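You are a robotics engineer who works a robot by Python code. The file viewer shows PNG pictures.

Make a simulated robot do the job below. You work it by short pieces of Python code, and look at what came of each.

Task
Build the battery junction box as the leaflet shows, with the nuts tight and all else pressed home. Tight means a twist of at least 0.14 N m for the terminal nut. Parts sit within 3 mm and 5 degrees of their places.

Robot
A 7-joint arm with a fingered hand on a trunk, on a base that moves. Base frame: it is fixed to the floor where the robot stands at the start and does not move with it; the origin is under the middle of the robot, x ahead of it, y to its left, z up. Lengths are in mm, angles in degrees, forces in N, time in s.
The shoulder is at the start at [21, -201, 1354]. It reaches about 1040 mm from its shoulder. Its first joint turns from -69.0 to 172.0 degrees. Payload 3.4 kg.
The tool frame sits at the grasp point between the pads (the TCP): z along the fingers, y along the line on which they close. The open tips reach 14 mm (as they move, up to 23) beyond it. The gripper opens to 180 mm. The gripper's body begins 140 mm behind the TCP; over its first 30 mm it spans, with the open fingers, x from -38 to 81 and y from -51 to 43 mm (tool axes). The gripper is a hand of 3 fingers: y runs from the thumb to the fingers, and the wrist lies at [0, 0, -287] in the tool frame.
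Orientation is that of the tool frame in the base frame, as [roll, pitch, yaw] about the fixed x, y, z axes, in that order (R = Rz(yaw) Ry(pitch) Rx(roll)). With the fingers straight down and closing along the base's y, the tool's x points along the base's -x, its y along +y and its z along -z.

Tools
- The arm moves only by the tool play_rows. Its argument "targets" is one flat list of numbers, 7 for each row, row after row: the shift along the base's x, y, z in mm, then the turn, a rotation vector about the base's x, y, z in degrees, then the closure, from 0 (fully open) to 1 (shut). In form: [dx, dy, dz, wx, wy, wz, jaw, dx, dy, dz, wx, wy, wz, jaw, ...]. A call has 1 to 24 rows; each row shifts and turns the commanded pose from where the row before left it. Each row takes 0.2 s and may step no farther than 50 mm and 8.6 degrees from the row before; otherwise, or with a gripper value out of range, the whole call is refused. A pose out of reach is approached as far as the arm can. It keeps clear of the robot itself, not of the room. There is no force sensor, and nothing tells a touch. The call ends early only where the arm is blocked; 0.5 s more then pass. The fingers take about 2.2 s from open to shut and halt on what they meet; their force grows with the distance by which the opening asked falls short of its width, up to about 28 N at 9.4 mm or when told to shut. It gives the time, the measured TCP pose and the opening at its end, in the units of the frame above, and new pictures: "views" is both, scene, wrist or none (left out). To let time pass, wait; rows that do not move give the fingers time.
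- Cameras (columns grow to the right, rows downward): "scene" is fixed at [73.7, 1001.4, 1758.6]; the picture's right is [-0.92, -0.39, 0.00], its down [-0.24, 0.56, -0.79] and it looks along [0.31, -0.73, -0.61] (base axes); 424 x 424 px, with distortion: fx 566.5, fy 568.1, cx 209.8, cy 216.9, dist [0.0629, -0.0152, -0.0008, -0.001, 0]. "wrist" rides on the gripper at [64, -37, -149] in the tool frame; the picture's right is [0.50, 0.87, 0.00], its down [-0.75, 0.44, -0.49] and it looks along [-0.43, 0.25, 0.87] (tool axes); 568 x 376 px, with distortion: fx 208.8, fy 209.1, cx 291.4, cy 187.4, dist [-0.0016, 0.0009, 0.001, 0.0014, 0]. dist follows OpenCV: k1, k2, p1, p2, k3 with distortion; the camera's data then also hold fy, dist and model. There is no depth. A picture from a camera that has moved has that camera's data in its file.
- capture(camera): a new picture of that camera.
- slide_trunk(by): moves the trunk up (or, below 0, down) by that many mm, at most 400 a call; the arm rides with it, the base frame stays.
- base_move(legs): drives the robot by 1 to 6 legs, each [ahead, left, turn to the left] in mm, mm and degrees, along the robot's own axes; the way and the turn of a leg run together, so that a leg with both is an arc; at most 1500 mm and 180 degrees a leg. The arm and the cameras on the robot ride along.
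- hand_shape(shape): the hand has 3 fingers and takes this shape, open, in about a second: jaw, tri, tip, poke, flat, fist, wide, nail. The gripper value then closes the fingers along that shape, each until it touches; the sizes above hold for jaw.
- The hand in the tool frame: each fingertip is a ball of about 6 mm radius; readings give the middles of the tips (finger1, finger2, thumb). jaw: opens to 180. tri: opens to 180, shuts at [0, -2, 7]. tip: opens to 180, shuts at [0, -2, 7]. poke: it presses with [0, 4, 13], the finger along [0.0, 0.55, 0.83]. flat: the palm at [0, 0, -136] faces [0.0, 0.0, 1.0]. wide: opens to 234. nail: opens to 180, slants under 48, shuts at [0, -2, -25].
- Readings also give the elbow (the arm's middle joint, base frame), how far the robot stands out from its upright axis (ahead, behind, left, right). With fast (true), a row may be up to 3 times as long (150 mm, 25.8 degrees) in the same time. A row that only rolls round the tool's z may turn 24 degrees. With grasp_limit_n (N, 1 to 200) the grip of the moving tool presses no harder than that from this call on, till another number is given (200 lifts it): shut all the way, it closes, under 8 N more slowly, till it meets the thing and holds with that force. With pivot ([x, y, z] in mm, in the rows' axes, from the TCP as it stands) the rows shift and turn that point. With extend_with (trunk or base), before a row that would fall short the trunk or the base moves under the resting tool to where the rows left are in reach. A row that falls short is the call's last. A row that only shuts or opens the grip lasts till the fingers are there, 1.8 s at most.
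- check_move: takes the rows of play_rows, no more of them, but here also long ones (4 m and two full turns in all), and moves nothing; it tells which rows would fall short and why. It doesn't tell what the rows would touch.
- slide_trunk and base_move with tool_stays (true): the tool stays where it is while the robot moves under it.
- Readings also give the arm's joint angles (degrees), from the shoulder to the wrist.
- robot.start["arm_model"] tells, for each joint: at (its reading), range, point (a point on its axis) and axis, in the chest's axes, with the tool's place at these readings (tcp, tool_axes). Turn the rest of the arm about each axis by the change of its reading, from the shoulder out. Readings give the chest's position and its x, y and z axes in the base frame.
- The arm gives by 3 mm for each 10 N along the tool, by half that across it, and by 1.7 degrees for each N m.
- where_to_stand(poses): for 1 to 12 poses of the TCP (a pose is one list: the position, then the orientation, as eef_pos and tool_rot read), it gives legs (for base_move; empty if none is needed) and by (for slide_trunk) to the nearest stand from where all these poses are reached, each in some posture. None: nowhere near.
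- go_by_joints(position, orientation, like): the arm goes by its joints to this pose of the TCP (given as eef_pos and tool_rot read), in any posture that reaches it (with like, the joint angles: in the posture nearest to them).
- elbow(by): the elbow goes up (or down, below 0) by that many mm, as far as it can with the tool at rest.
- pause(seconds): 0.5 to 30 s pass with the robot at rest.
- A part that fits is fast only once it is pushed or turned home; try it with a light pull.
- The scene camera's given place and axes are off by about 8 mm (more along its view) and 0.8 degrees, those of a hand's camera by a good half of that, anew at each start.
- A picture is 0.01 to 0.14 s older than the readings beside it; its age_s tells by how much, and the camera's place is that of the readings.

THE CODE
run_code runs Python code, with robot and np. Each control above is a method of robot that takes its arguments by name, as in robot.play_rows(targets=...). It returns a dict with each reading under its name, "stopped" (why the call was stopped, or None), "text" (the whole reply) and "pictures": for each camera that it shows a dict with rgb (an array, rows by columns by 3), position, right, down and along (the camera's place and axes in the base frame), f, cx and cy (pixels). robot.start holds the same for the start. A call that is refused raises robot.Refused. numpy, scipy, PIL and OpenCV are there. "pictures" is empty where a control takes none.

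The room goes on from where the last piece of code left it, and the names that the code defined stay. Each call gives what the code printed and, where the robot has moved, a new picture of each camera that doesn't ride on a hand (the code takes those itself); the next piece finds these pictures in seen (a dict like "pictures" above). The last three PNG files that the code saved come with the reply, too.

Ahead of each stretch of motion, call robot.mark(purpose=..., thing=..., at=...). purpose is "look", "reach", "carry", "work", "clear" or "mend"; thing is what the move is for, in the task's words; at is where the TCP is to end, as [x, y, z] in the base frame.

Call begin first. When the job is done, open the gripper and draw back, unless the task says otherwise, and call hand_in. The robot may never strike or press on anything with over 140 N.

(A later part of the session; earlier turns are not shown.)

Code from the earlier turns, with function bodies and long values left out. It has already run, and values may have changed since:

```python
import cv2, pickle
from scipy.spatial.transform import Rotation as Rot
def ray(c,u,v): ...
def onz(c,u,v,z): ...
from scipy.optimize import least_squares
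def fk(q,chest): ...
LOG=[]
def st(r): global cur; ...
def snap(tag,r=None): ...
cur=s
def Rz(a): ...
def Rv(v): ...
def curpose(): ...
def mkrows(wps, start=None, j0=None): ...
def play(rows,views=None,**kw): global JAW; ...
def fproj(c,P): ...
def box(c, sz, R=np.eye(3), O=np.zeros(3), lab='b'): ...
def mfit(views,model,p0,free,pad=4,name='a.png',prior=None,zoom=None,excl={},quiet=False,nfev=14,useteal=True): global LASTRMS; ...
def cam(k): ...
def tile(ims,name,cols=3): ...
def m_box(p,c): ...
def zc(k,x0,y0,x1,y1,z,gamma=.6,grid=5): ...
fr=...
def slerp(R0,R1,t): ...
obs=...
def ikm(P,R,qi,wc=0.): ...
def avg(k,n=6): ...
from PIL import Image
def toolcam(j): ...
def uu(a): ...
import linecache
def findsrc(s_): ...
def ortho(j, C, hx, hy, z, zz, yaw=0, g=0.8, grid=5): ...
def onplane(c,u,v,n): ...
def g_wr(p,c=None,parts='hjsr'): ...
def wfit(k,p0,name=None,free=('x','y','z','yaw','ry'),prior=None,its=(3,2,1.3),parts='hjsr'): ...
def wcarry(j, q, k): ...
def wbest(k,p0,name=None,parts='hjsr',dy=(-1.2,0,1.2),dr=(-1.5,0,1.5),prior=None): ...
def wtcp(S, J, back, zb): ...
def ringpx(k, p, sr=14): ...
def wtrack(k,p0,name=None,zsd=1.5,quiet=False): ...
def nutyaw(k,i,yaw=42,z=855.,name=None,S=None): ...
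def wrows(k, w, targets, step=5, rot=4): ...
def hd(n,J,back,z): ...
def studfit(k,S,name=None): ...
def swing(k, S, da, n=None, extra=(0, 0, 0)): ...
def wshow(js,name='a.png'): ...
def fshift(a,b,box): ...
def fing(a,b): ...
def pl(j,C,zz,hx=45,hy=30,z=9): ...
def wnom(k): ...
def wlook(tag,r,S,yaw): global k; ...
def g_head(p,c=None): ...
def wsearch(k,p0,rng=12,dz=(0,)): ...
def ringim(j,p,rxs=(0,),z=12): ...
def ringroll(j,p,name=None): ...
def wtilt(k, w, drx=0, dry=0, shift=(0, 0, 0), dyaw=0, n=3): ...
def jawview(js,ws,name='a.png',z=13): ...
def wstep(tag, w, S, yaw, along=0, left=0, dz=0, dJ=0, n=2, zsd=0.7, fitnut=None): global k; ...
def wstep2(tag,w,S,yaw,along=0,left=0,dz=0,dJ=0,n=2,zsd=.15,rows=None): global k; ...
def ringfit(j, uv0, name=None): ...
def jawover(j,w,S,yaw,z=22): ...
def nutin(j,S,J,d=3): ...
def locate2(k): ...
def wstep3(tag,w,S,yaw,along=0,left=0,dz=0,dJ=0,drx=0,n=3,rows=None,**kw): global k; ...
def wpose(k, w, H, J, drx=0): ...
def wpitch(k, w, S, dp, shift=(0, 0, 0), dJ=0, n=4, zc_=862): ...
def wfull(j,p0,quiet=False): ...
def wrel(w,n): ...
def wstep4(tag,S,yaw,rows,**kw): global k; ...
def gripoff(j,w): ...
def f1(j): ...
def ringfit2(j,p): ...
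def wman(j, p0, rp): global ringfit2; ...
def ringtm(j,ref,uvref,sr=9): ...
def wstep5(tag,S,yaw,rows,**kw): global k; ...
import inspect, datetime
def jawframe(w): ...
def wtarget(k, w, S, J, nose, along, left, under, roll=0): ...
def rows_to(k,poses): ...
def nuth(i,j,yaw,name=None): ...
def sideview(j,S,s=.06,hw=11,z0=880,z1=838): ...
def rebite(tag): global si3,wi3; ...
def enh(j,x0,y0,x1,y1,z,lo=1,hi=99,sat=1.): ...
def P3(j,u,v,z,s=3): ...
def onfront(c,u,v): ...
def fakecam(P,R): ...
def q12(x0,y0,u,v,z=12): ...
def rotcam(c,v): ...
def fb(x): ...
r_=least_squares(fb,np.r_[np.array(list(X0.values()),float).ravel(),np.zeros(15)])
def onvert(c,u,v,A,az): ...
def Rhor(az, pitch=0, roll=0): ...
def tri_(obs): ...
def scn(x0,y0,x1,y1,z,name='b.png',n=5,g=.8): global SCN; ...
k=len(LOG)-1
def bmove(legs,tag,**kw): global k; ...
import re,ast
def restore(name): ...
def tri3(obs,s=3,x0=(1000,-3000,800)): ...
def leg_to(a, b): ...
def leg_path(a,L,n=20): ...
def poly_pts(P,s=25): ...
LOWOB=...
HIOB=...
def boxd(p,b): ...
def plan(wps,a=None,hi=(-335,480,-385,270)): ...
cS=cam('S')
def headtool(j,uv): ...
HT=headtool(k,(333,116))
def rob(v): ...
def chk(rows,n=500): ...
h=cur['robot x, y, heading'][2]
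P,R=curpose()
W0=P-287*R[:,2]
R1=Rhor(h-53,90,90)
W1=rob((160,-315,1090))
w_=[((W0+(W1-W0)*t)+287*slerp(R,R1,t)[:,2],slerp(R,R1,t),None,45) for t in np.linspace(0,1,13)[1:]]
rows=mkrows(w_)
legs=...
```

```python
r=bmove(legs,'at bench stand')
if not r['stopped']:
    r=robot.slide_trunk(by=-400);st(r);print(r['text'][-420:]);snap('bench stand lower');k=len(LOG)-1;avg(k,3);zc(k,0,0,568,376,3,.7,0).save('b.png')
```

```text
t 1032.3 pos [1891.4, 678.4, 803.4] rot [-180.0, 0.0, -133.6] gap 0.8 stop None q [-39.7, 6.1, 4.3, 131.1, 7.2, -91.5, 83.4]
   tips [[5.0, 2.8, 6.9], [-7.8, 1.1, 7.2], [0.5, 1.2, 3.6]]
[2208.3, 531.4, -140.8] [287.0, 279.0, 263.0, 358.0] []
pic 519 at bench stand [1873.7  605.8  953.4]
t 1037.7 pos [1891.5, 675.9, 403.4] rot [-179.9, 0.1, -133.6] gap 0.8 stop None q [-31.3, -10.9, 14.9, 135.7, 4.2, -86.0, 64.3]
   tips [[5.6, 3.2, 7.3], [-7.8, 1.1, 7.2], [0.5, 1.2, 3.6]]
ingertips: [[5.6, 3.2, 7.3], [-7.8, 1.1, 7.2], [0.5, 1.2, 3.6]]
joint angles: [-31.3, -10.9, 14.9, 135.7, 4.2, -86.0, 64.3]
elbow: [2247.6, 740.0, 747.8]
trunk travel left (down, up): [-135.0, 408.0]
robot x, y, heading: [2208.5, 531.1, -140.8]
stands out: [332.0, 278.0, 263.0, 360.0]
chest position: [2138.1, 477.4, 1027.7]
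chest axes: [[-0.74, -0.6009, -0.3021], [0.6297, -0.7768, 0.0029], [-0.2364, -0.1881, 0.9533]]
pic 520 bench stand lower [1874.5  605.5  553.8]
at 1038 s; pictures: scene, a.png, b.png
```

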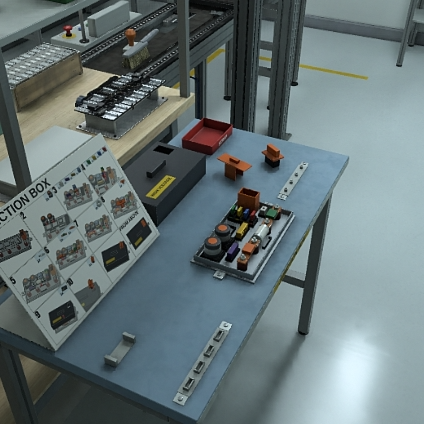

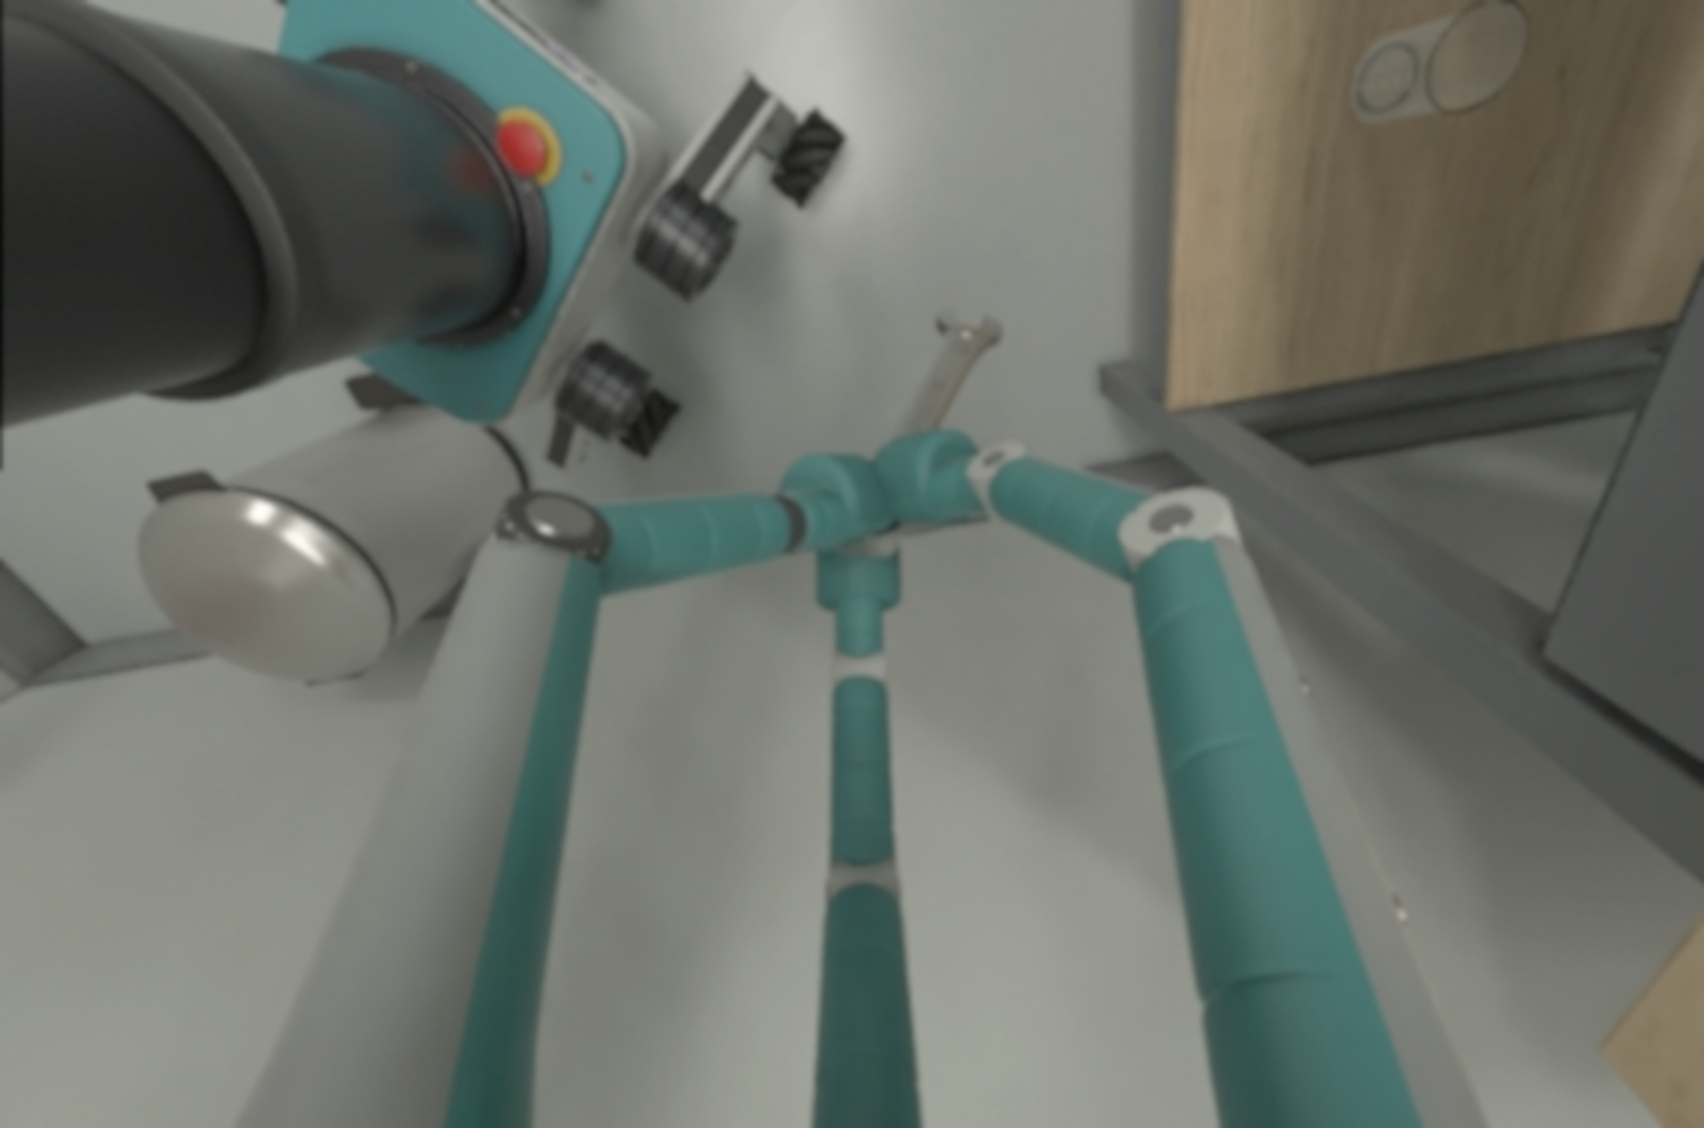

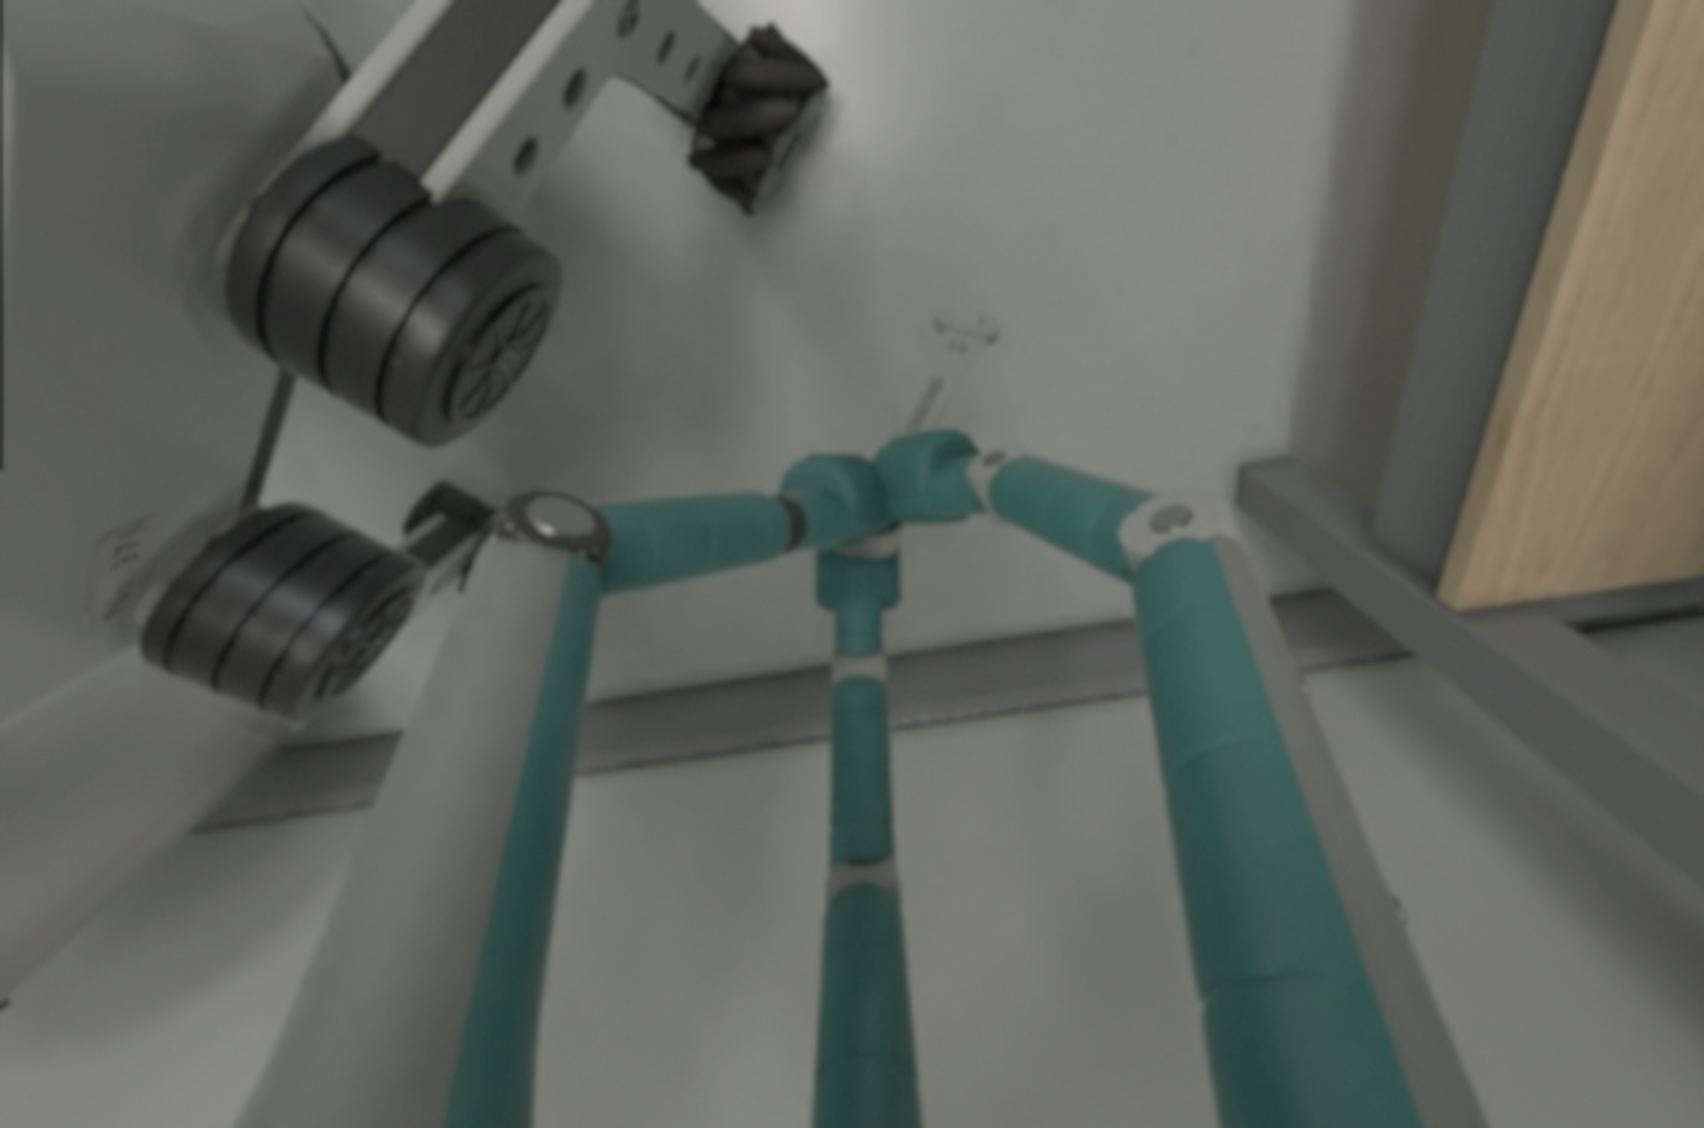

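```python
print('leg foot corners',P3(520,1240,465,0),P3(520,1290,457,0),P3(520,1236,497,0),'519',P3(519,1102,367,0))
print('shelf corner',tri3({519:(1170,412),520:(1455,612)},x0=(1590,880,240)))
for z in (150,164,180): print('rail low',z,P3(520,1372,535,z),P3(520,1490,0,z),P3(519,1130,300,z))
print('shelf edge',P3(520,1455,612,243),P3(520,1655,0,243),P3(519,1182,0,243),'rail top',P3(520,1435,595,228),P3(520,1618,0,228))
print('wall',P3(520,590,703,0),P3(520,1140,618,0),P3(520,1330,590,0))
print('bin base',P3(519,525,480,0),P3(519,485,425,0),'pedal',P3(519,348,380,20),P3(519,370,408,20),'rear wheel',P3(519,678,408,60),P3(519,645,457,60),'front wheel',P3(520,828,85,60),P3(520,750,212,60))
for z in (820,835): print('top corner',z,P3(519,1600,1045,z))
print('drawer corner',P3(519,1545,655,660),P3(519,1545,655,690))
HT=headtool(520,(322,108));tile([zc(j,295,95,350,150,12,.9,5) for j in (518,519,520)],'a.png',3)
```

```text
leg foot corners [1590.  897.    0.] [1545.  899.    0.] [1592.  929.    0.] 519 [1587.  896.    0.]
shelf corner (array([1590.,  893.,  246.]), array([-0.4,  0.5,  0.2, -0.3]))
rail low 150 [1573.  897.  150.] [1561.  597.  150.] [1596.  780.  150.]
rail low 164 [1583.  886.  164.] [1572.  598.  164.] [1600.  777.  164.]
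rail low 180 [1595.  875.  180.] [1585.  598.  180.] [1606.  773.  180.]
shelf edge [1587.  896.  243.] [1574.  615.  243.] [1576.  526.  243.] rail top [1588.  894.  228.] [1574.  612.  228.]
wall [2308. 1019.    0.] [1686. 1051.    0.] [1492. 1062.    0.]
bin base [2506.  855.    0.] [2520.  758.    0.] pedal [2664.  647.   20.] [2658.  690.   20.] rear wheel [2199.  792.   60.] [2275.  849.   60.] front wheel [1885.  541.   60.] [1955.  596.   60.]
top corner 820 [1645.  989.  820.]
top corner 835 [1672.  945.  835.]
drawer corner [1544.  926.  660.] [1579.  893.  690.]
head in tool [ 41.7  26.4 146.2] fwd 146.2, camera side 22.9, off 43.7
at 1038 s; pictures: a.png
```

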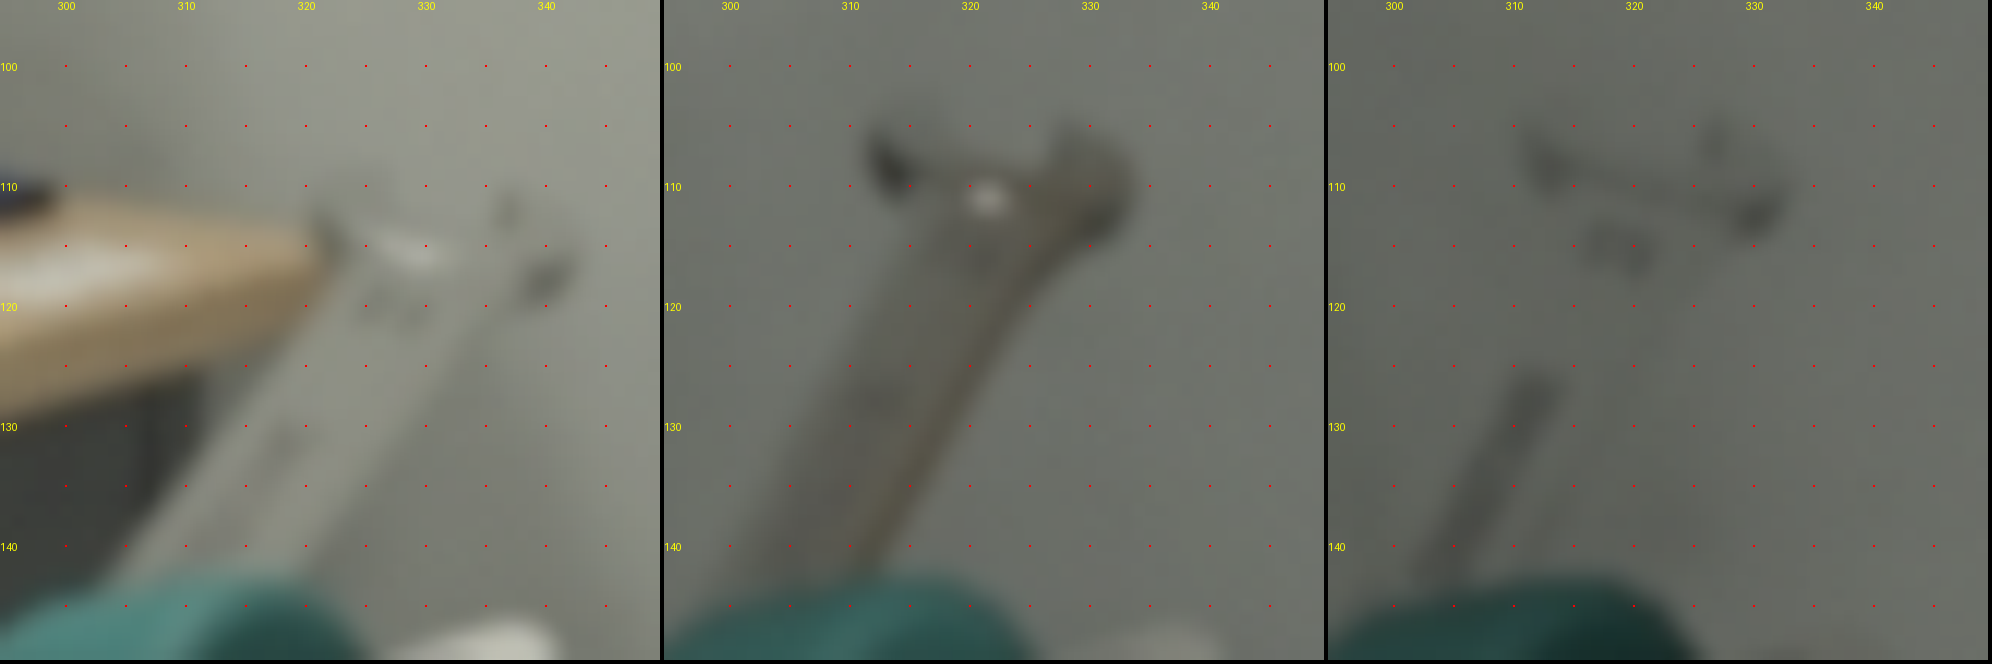

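```python
def wrist_rows(wps,step=30,P=None,R=None):
    # waypoints (wrist point, R): straight for the wrist, turning evenly
    if P is None: P,R=curpose()
    W=P-287*R[:,2];out=[];s=(P,R)
    for W1,R1 in wps:
        W1=np.array(W1,float);n_=int(max(1,np.ceil(np.linalg.norm(W1+287*R1[:,2]-W-287*R[:,2])/step),np.ceil(np.linalg.norm(W1-W)/step),np.ceil(np.degrees(Rot.from_matrix(R1@R.T).magnitude())/6)))
        for t in np.linspace(0,1,n_+1)[1:]: Rt=slerp(R,R1,t);out.append((W+(W1-W)*t+287*Rt[:,2],Rt,None,50))
        W,R=W1,R1
    return mkrows(out,start=s)
def where(tag=''):
    P,R=curpose();W=P-287*R[:,2];CA=np.array(cur['chest axes']).T;S=np.array(cur['chest position'])+CA@[18.7,-192.4,1.8]
    print(tag,'wrist',W.round(),'TCP',P.round(),'head',(P+R@HT).round(),'shoulder',S.round(),'dist %.0f'%np.linalg.norm(W-S),'elbow',cur['elbow'],'pitch %.1f'%np.degrees(np.arcsin(-R[2,2])));return W,S
robot.mark(purpose="mend",thing="blue relay",at=[1610,735,70])
rows=wrist_rows([((1868,690,610),Rhor(165,68,90))])
if chk(rows):
    r=play(rows);where()
    r=robot.slide_trunk(by=cur['trunk travel left (down, up)'][0]);st(r);print(r['text'][-520:]);where()
    snap('trunk bottom');k=len(LOG)-1;avg(k,3);zc(k,0,0,568,376,3,.7,0).save('a.png')
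```

```text
5 every row is in reach
fingertips at the last pose, as now bent (base frame): [[1755.0, 719.0, 340.0], [1766.0, 728.0, 337.0], [1762.0, 722.0, 341.0]]
t 1039.8 pos [1764.8, 719.4, 343.4] rot [160.7, -10.9, -133.3] gap 0.8 stop None q [-23.8, -10.8, 20.1, 117.7, -7.7, -56.9, 66.2]
   tips [[5.6, 3.2, 7.3], [-8.3, 0.2, 7.2], [0.5, 1.2, 3.6]]
 wrist [1869.  692.  609.] TCP [1765.  719.  343.] head [1667.  722.  224.] shoulder [2002.  615. 1023.] dist 441 elbow [2219.2, 714.7, 716.7] pitch 67.9
t 1042.0 pos [1763.9, 720.7, 209.7] rot [160.7, -11.1, -133.4] gap 0.6 stop None q [-19.1, -10.1, 19.6, 120.2, -4.0, -48.6, 68.2]
   tips [[5.6, 3.2, 7.3], [-8.3, 0.2, 7.2], [0.5, 1.2, 3.6]]
: 1042.0
eef_pos: [1763.9, 720.7, 209.7]
tool_rot: [160.7, -11.1, -133.4]
finger_gap: 0.6
shape: jaw
fingertips: [[5.6, 3.2, 7.3], [-8.3, 0.2, 7.2], [0.5, 1.2, 3.6]]
joint angles: [-19.1, -10.1, 19.6, 120.2, -4.0, -48.6, 68.2]
elbow: [2198.6, 706.9, 631.5]
trunk travel left (down, up): [0.0, 542.0]
robot x, y, heading: [2208.4, 531.1, -140.8]
stands out: [567.0, 278.0, 263.0, 450.0]
chest position: [2078.1, 429.4, 891.9]
chest axes: [[-0.6414, -0.5222, -0.5621], [0.6297, -0.7768, 0.0031], [-0.4383, -0.352, 0.8271]]
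 wrist [1869.  693.  476.] TCP [1764.  721.  210.] head [1666.  723.   91.] shoulder [1944.  568.  882.] dist 432 elbow [2198.6, 706.9, 631.5] pitch 67.8
pic 521 trunk bottom [1798.6  634.7  348.8]
at 1042 s; pictures: scene, a.png
```

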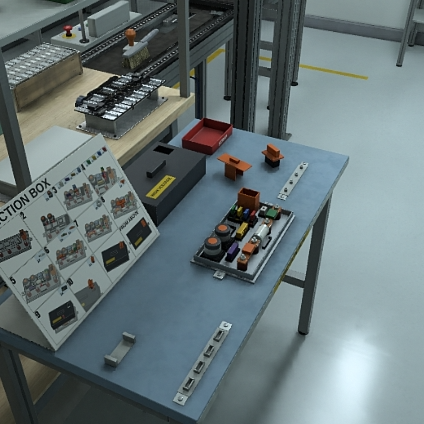

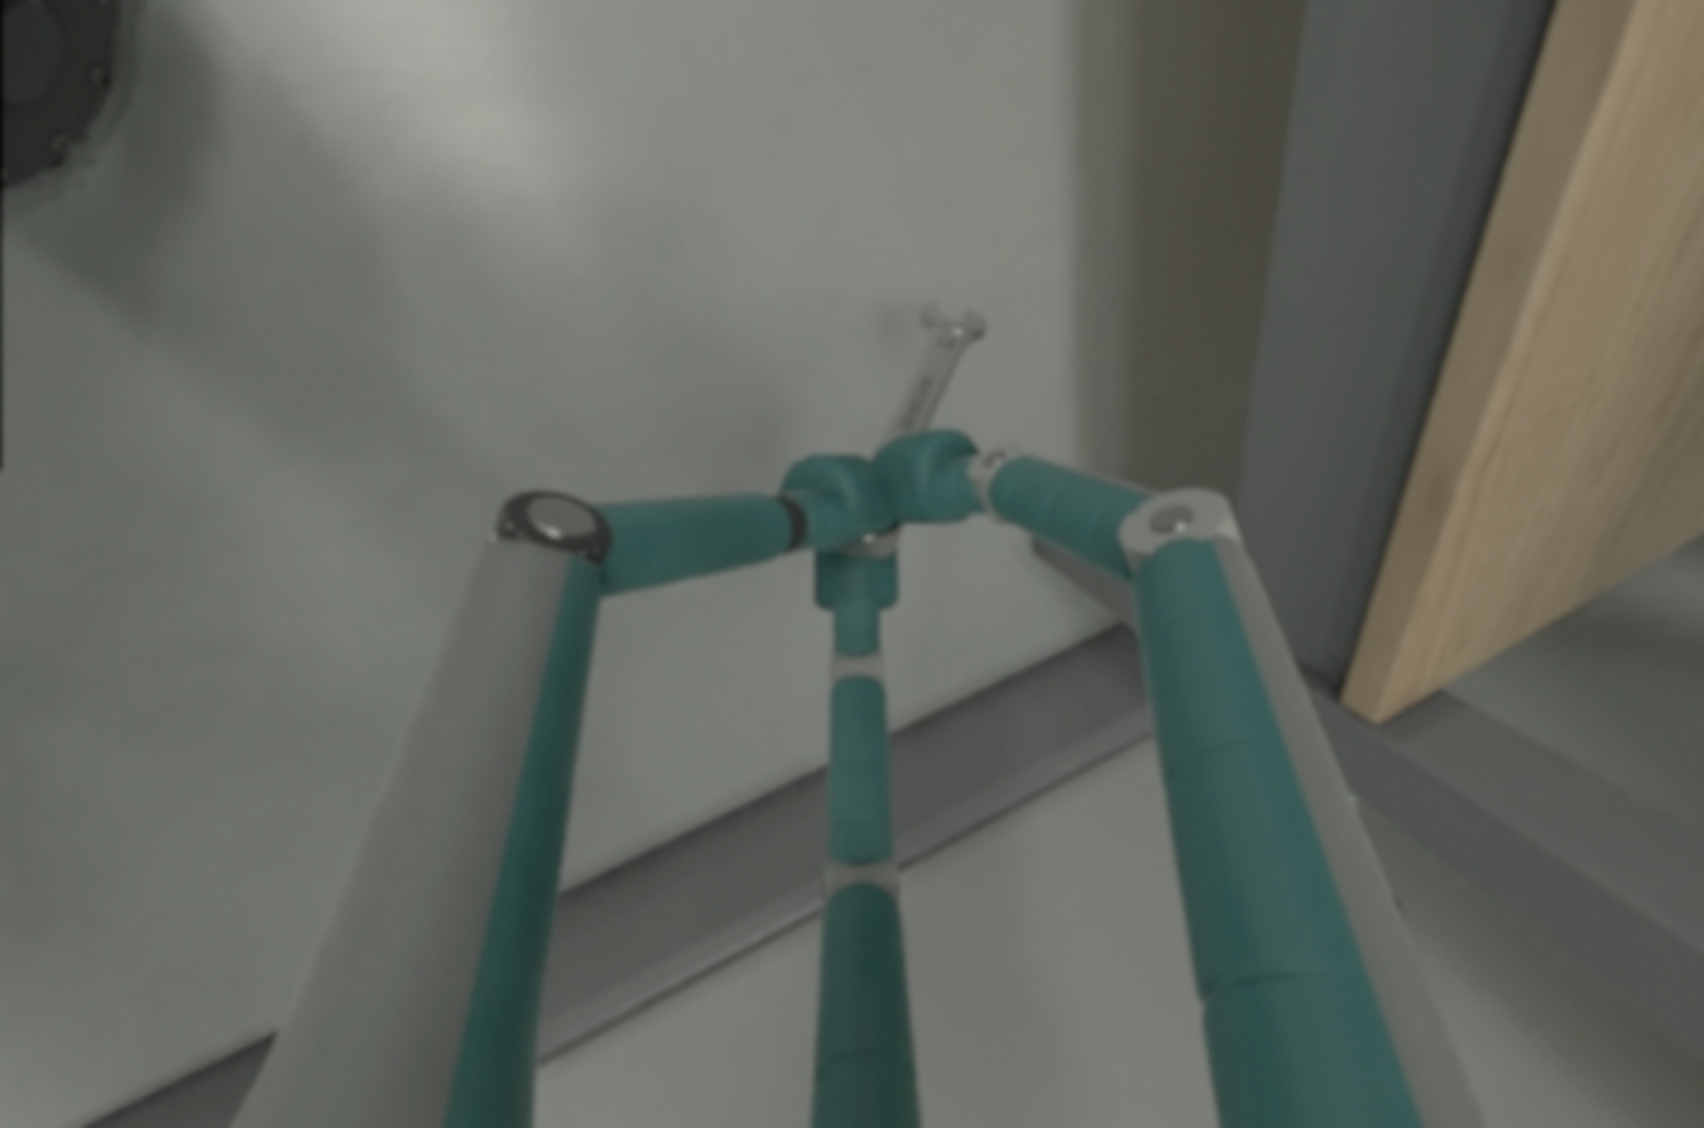

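```python
HT=headtool(k,(317.3,107))
rows=wrist_rows([((1868,695,365),Rhor(162,45,90)),((1868,700,262),Rhor(160,30,90)),((1868,702,180),Rhor(158,18,90))])
if chk(rows):
    r=play(rows,None,grasp_limit_n=25);st(robot.pause(seconds=.5));where()
    snap('under rail');k=len(LOG)-1;avg(k,8);zc(k,0,0,568,376,3,.6,0).save('a.png');print(fproj(cam(k),np.array([[1284,855,15.]])))
```

```text
head in tool [ 39.2  20.7 147.8] fwd 147.8, camera side 23.6, off 37.6
11 would fall short: row 7, 8, 9, 10, 11 (row 7: joint 7 at its end (1 is at the shoulder); short by 7.0 mm and 2.0 degrees; another posture of the arm reaches the last pose; with extend_with the robot looks for a place from which the rows are in reach)
fingertips at the last pose, as now bent (base frame): [[1606.0, 804.0, 95.0], [1613.0, 813.0, 86.0], [1611.0, 806.0, 91.0]]
at 1042 s; pictures: scene
```

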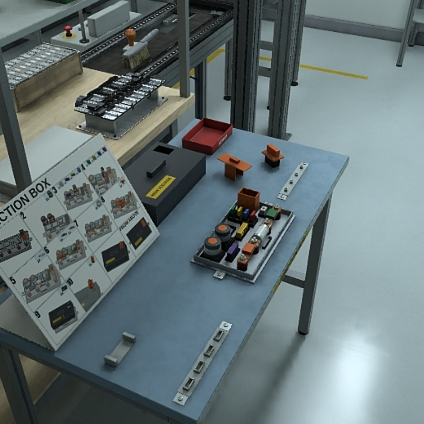

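```python
CA=np.array(cur['chest axes']).T;CP=np.array(cur['chest position'])
def fkw(q):
    P_,R_,pts=fk(np.array(q,float),np.zeros(3));return CP+CA@P_,CA@R_,CP+pts@CA.T
qa=np.array(cur['joint angles']);print(fkw(qa)[0].round(),curpose()[0])
Rt=Rhor(158,18,90);Wt=np.array([1868,702,180.]);Pt=Wt+287*Rt[:,2]
for seed in ([-20,0,20,35,0,55,66],[-20,5,0,35,-30,55,66],[-20,5,40,35,0,55,66],[-20,5,-30,35,30,55,66]):
    q,e=ikm(Pt,Rt,seed);q,e=ikm(Pt,Rt,q);print(q.round(),round(e,1),fkw(q)[2][3].round())
qb=ikm(Pt,Rt,ikm(Pt,Rt,[-20,0,20,35,0,55,66])[0])[0]
for t in np.linspace(0,1,11):
    q=qa+(qb-qa)*t;P_,R_,_=fkw(q);print('%.1f'%t,q.round(),P_.round(),(P_+R_@HT).round())
```

```text
[1767.  717.  214.] [1763.9  720.7  209.7]
[23. -7. 51. 44. 13. 40. 27.] 0.0 [1997.  586.  500.]
[26. -7. 56. 42.  5. 40. 30.] 0.0 [1989.  576.  499.]
[26. -7. 56. 42.  5. 40. 30.] 0.0 [1989.  577.  499.]
[13.  2. 21. 54. 59. 43.  6.] 0.0 [2016.  660.  514.]
0.0 [-19. -10.  20. 120.  -4. -49.  68.] [1767.  717.  214.] [1673.  717.   92.]
0.1 [-15. -10.  23. 113.  -2. -40.  64.] [1735.  724.  186.] [1631.  720.   73.]
0.2 [-11.  -9.  26. 105.  -1. -31.  60.] [1705.  733.  163.] [1591.  725.   59.]
0.3 [ -6.  -9.  29.  97.   1. -22.  56.] [1677.  744.  144.] [1555.  735.   51.]
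0.4 [ -2.  -9.  32.  90.   3. -13.  52.] [1653.  756.  129.] [1523.  747.   47.]
0.5 [ 2. -8. 35. 82.  5. -4. 48.] [1634.  769.  117.] [1496.  763.   48.]
0.6 [ 6. -8. 38. 75.  6.  4. 43.] [1619.  781.  108.] [1476.  779.   51.]
0.7 [11. -8. 41. 67.  8. 13. 39.] [1610.  791.  102.] [1462.  797.   57.]
0.8 [15. -7. 45. 59. 10. 22. 35.] [1606.  800.   97.] [1456.  814.   65.]
0.9 [19. -7. 48. 52. 12. 31. 31.] [1608.  804.   93.] [1457.  828.   73.]
1.0 [23. -7. 51. 44. 13. 40. 27.] [1615.  804.   91.] [1465.  839.   81.]
at 1042 s; pictures: none, as the robot has not moved
```

```python
def joint_rows(qa,qb,n_):
    P0,R0=curpose();Pa,Ra,_=fkw(qa);out=[]
    for t in np.linspace(0,1,n_+1)[1:]:
        P_,R_,_=fkw(qa+(qb-qa)*t);out.append((P_+(P0-Pa)*(1-t),slerp(R0@Ra.T,np.eye(3),t)@R_,None,50))
    return mkrows(out)
rows=joint_rows(qa,qb,14)
if chk(rows):
    r=play(rows,None,grasp_limit_n=25);st(robot.pause(seconds=.5));where()
    snap('under rail');k=len(LOG)-1;avg(k,8);zc(k,0,0,568,376,3,.6,0).save('a.png');print(fproj(cam(k),np.array([[1284,855,15.]])))
```

```text
14 every row is in reach
fingertips at the last pose, as now bent (base frame): [[1606.0, 804.0, 95.0], [1612.0, 813.0, 86.0], [1611.0, 806.0, 91.0]]
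t 1045.8 pos [1615.7, 804.1, 90.3] rot [110.7, -27.9, -122.2] gap 0.1 stop None q [26.6, -8.5, 60.3, 42.1, 0.0, 40.9, 31.7]
   tips [[5.1, 2.8, 7.5], [-8.1, -0.9, 7.4], [0.4, 2.7, 3.9]]
t 1046.3 pos [1613.8, 804.5, 89.8] rot [110.7, -27.9, -122.2] gap 0.1 stop None q [26.7, -8.5, 60.3, 42.2, 0.0, 40.8, 31.6]
   tips [[5.1, 2.8, 7.5], [-8.1, -0.9, 7.4], [0.4, 2.7, 3.9]]
 wrist [1866.  702.  179.] TCP [1614.  804.   90.] head [1464.  840.   79.] shoulder [1943.  567.  885.] dist 722 elbow [1984.4, 572.2, 499.2] pitch 18.2
pic 522 under rail [1716.1  682.7  137.2]
[[303.9  61.9]]
at 1046 s; pictures: scene, a.png
```

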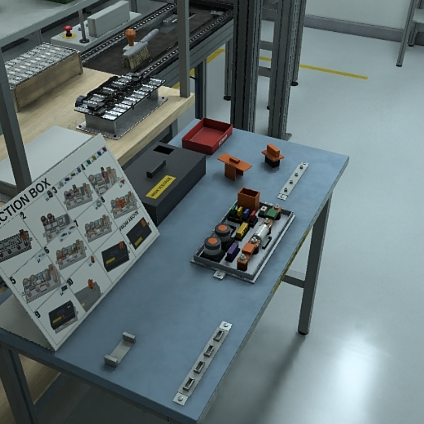

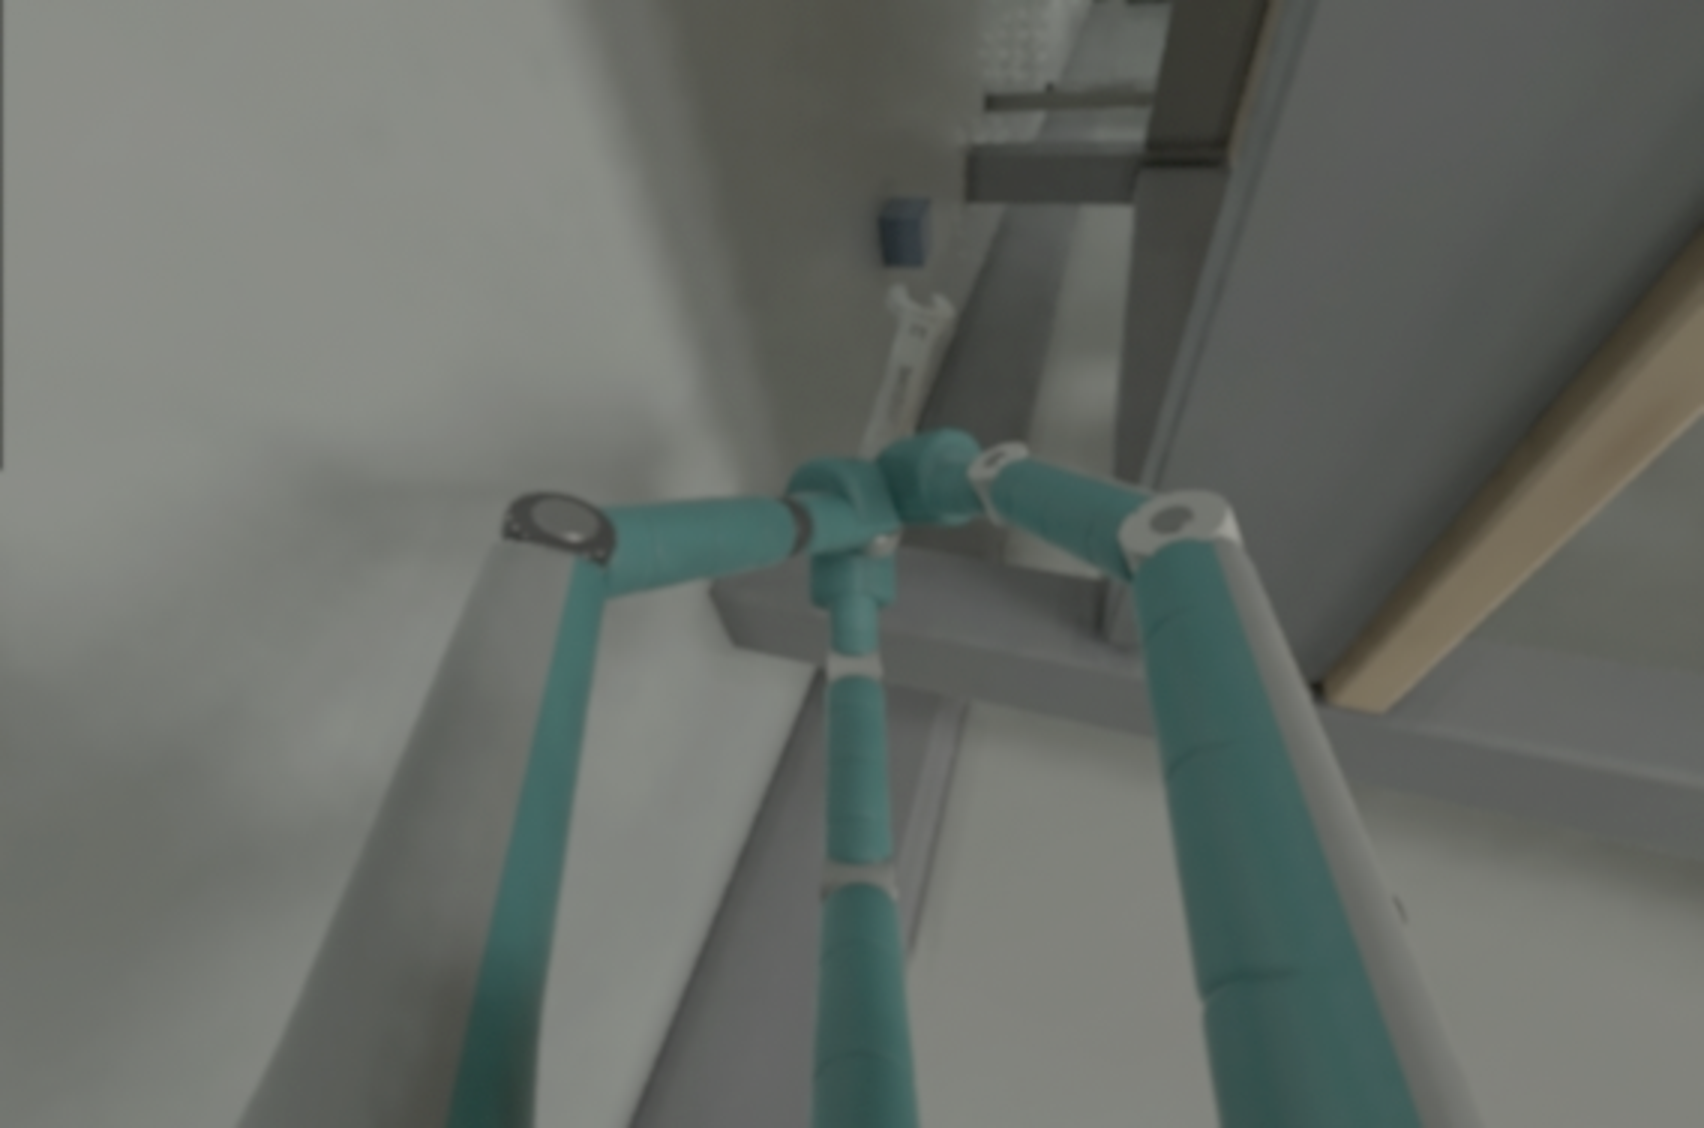

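```python
def lev(j,az,pitch=12,f=1100,W=1500,H=700,g=.6,stretch=True):
    # upright view from camera j toward azimuth az
    c=cam(j);a=Rz(az)@Rv([0,pitch,0])@[1,0,0];rt=Rz(az)@[0,-1,0];dn=np.cross(a,rt);u,v=np.meshgrid(np.arange(W)-W/2,np.arange(H)-H/2)
    D=a*f+u[...,None]*rt+v[...,None]*dn;uv=fproj(c,(np.array(c['position'])+D).reshape(-1,3)).reshape(H,W,2).astype('f4');im=cv2.remap(c['rgb'],uv[...,0],uv[...,1],cv2.INTER_CUBIC).astype('f4')
    lo,hi=np.percentile(im[im.sum(2)>0],[.5,99.8]);vc=dict(position=c['position'],right=rt,down=dn,along=a,f=f,fy=f,cx=W/2,cy=H/2,dist=[0,0,0,0,0])
    return Image.fromarray((255*np.clip((im-lo)/(hi-lo),0,1)**.9).astype('u1')),vc
I,vc=lev(k,150,14,1500,1500,900);I.save('a.png');enh(k,280,55,330,115,16).save('b.png')
HT=headtool(k,(306.3,101));where()
for uv in ((293.2,72.5),(294.8,87.5),(294,66.5)): print(onz(cam(k),*uv,0).round())
```

```text
head in tool [ 37.1   4.6 149.6] fwd 149.6, camera side 29.8, off 22.5
 wrist [1866.  702.  179.] TCP [1614.  804.   90.] head [1464.  833.   64.] shoulder [1943.  567.  885.] dist 722 elbow [1984.4, 572.2, 499.2] pitch 18.2
[1311.  863.    0.]
[1309.  893.    0.]
[1303.  856.    0.]
at 1046 s; pictures: a.png, b.png
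```

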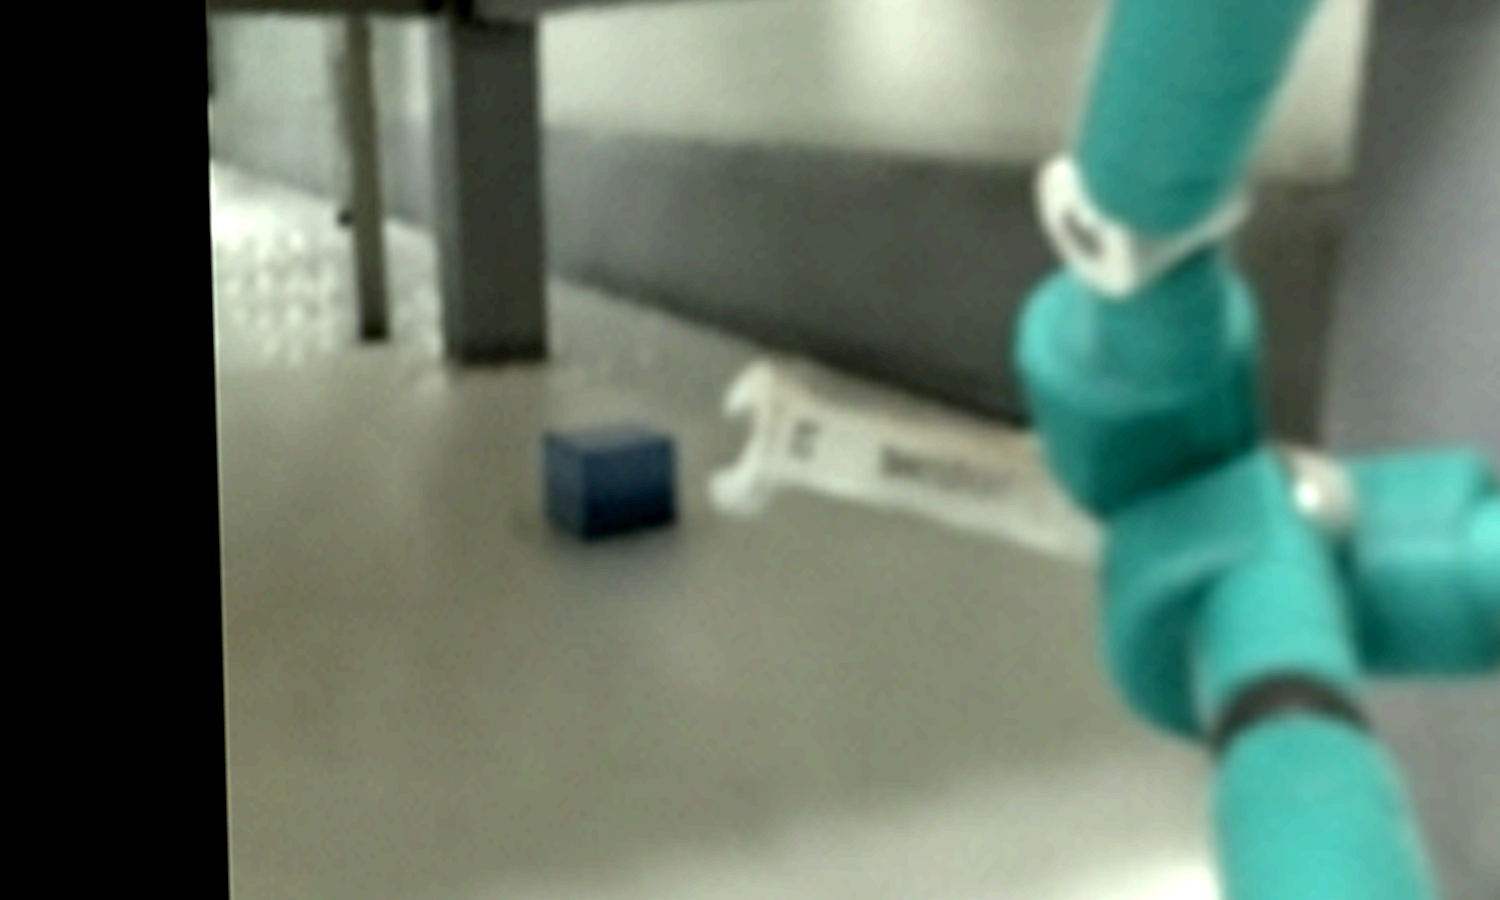

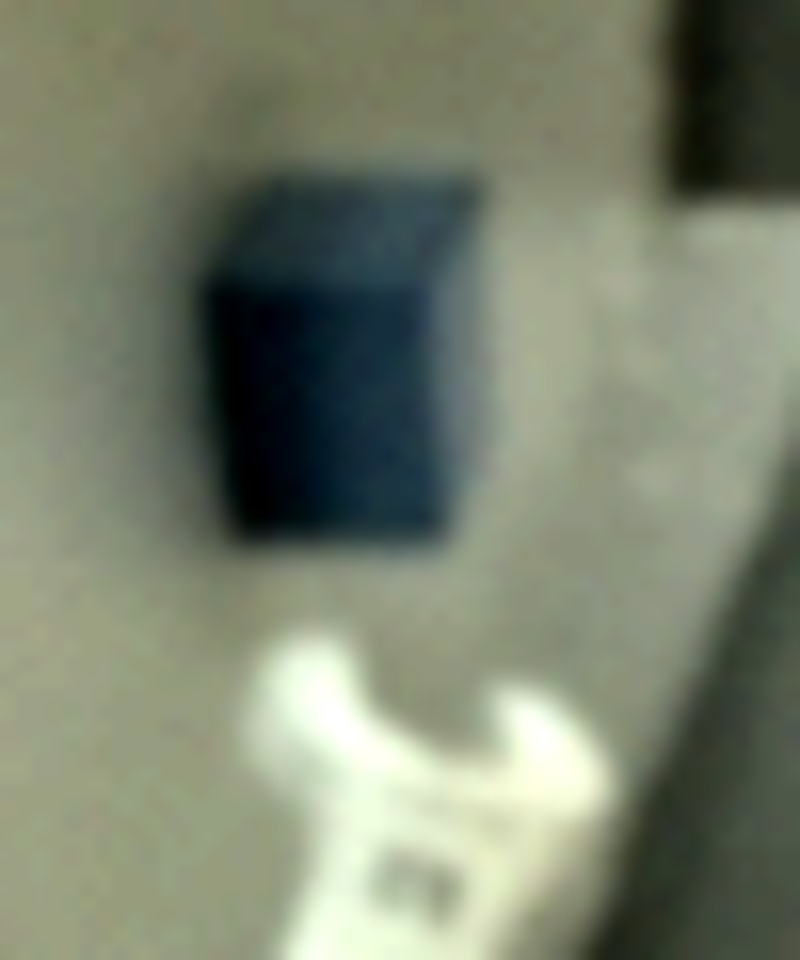

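```python
rl=dict(x=1296.,y=878.,z=0.,yaw=2.,rx=0,ry=0,a=28.,b=31.,h=28.)
rl=mfit([cam(k)],m_box,rl,['x','y','yaw','b','h'],prior=dict(h=(28,2),b=(31,2)),zoom=14)
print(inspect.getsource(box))
# rail lower outer edge: a line through (x0 at y=750, z0), azimuth 87.2
obs={522:[(1318,5),(1235,245),(1160,470)],521:[(1305,0),(1270,270),(1238,480)],520:[(1490,0),(1372,535)]}
def fr(x):
    A=np.array([x[0],750,x[1]]);d=np.r_[uu(x[2]),0];out=[]
    for j,pts in obs.items():
        c=cam(j);n_=np.cross(A-c['position'],d);n_/=np.linalg.norm(n_)
        for u,v in pts: r_=ray(c,u/3-.33,v/3-.33);out.append(209*n_@r_/np.linalg.norm(r_))
    return out
r_=least_squares(fr,[1580,165,87.2]);print(r_.x.round(1),np.round(r_.fun,1))
print('leg',P3(522,708,595,0),P3(522,738,645,0))
```

```text
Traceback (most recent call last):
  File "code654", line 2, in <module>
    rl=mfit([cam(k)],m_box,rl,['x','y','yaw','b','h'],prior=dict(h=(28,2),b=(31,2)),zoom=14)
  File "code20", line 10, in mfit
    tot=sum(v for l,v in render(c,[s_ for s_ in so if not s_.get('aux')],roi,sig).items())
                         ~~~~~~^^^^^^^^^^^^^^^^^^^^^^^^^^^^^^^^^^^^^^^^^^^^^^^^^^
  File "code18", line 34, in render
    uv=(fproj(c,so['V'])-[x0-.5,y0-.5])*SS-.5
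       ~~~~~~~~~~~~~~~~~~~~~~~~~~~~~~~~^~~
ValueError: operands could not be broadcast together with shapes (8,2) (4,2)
at 1046 s; pictures: none, as the robot has not moved
```

```python
for kk,t in findsrc('SS=')[:3]: print(kk,re.findall(r'(?<![A-Za-z])SS=[^;\n]*',t))
import types,dis
used={}
def gl(co):
    s=set(i.argval for i in dis.get_instructions(co) if i.opname=='LOAD_GLOBAL')
    for c_ in co.co_consts:
        if isinstance(c_,types.CodeType): s|=gl(c_)
    return s
for n_,f_ in list(globals().items()):
    if isinstance(f_,types.FunctionType) and f_.__code__.co_filename.startswith('code') and int(f_.__code__.co_filename[4:])<578:
        for g_ in gl(f_.__code__):
            if g_ in globals() and not callable(globals()[g_]) and not isinstance(globals()[g_],types.ModuleType): used.setdefault(g_,[]).append(n_)
new=set()
for kk in list(linecache.cache.keys()):
    if kk.startswith('code') and int(kk[4:])>=578:
        try:
            for nd in ast.parse(''.join(linecache.cache[kk][2])).body:
                if not isinstance(nd,ast.FunctionDef):
                    new|={x.id for x in ast.walk(nd) if isinstance(x,ast.Name) and isinstance(x.ctx,ast.Store)}
        except: pass
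print({g_:v[:4] for g_,v in used.items() if g_ in new})
```

```text
code18 ['SS=3']
code578 ['SS=[(398.1,54.3),(394.5,-16.0),(390.3,-99.8),(387.1,-170.0)]']
{'JAW': ['mkrows', 'rel', 'chk2', 'roll'], 'OB': ['montage', 'rematch', 'keepdx', 'locate'], 'SS': ['render'], 'k': ['rep', 'fuse_step', 'fuse_press', 'next_top'], 'q': ['cradle'], 'PL': ['slotpolys', 'blockpolys'], 'z': ['uz', 'heldfit'], 'res': ['res2'], 'KR': ['wstep4', 'wstep5'], 'WR': ['wstep4', 'wstep5']}
at 1046 s; pictures: none, as the robot has not moved
```

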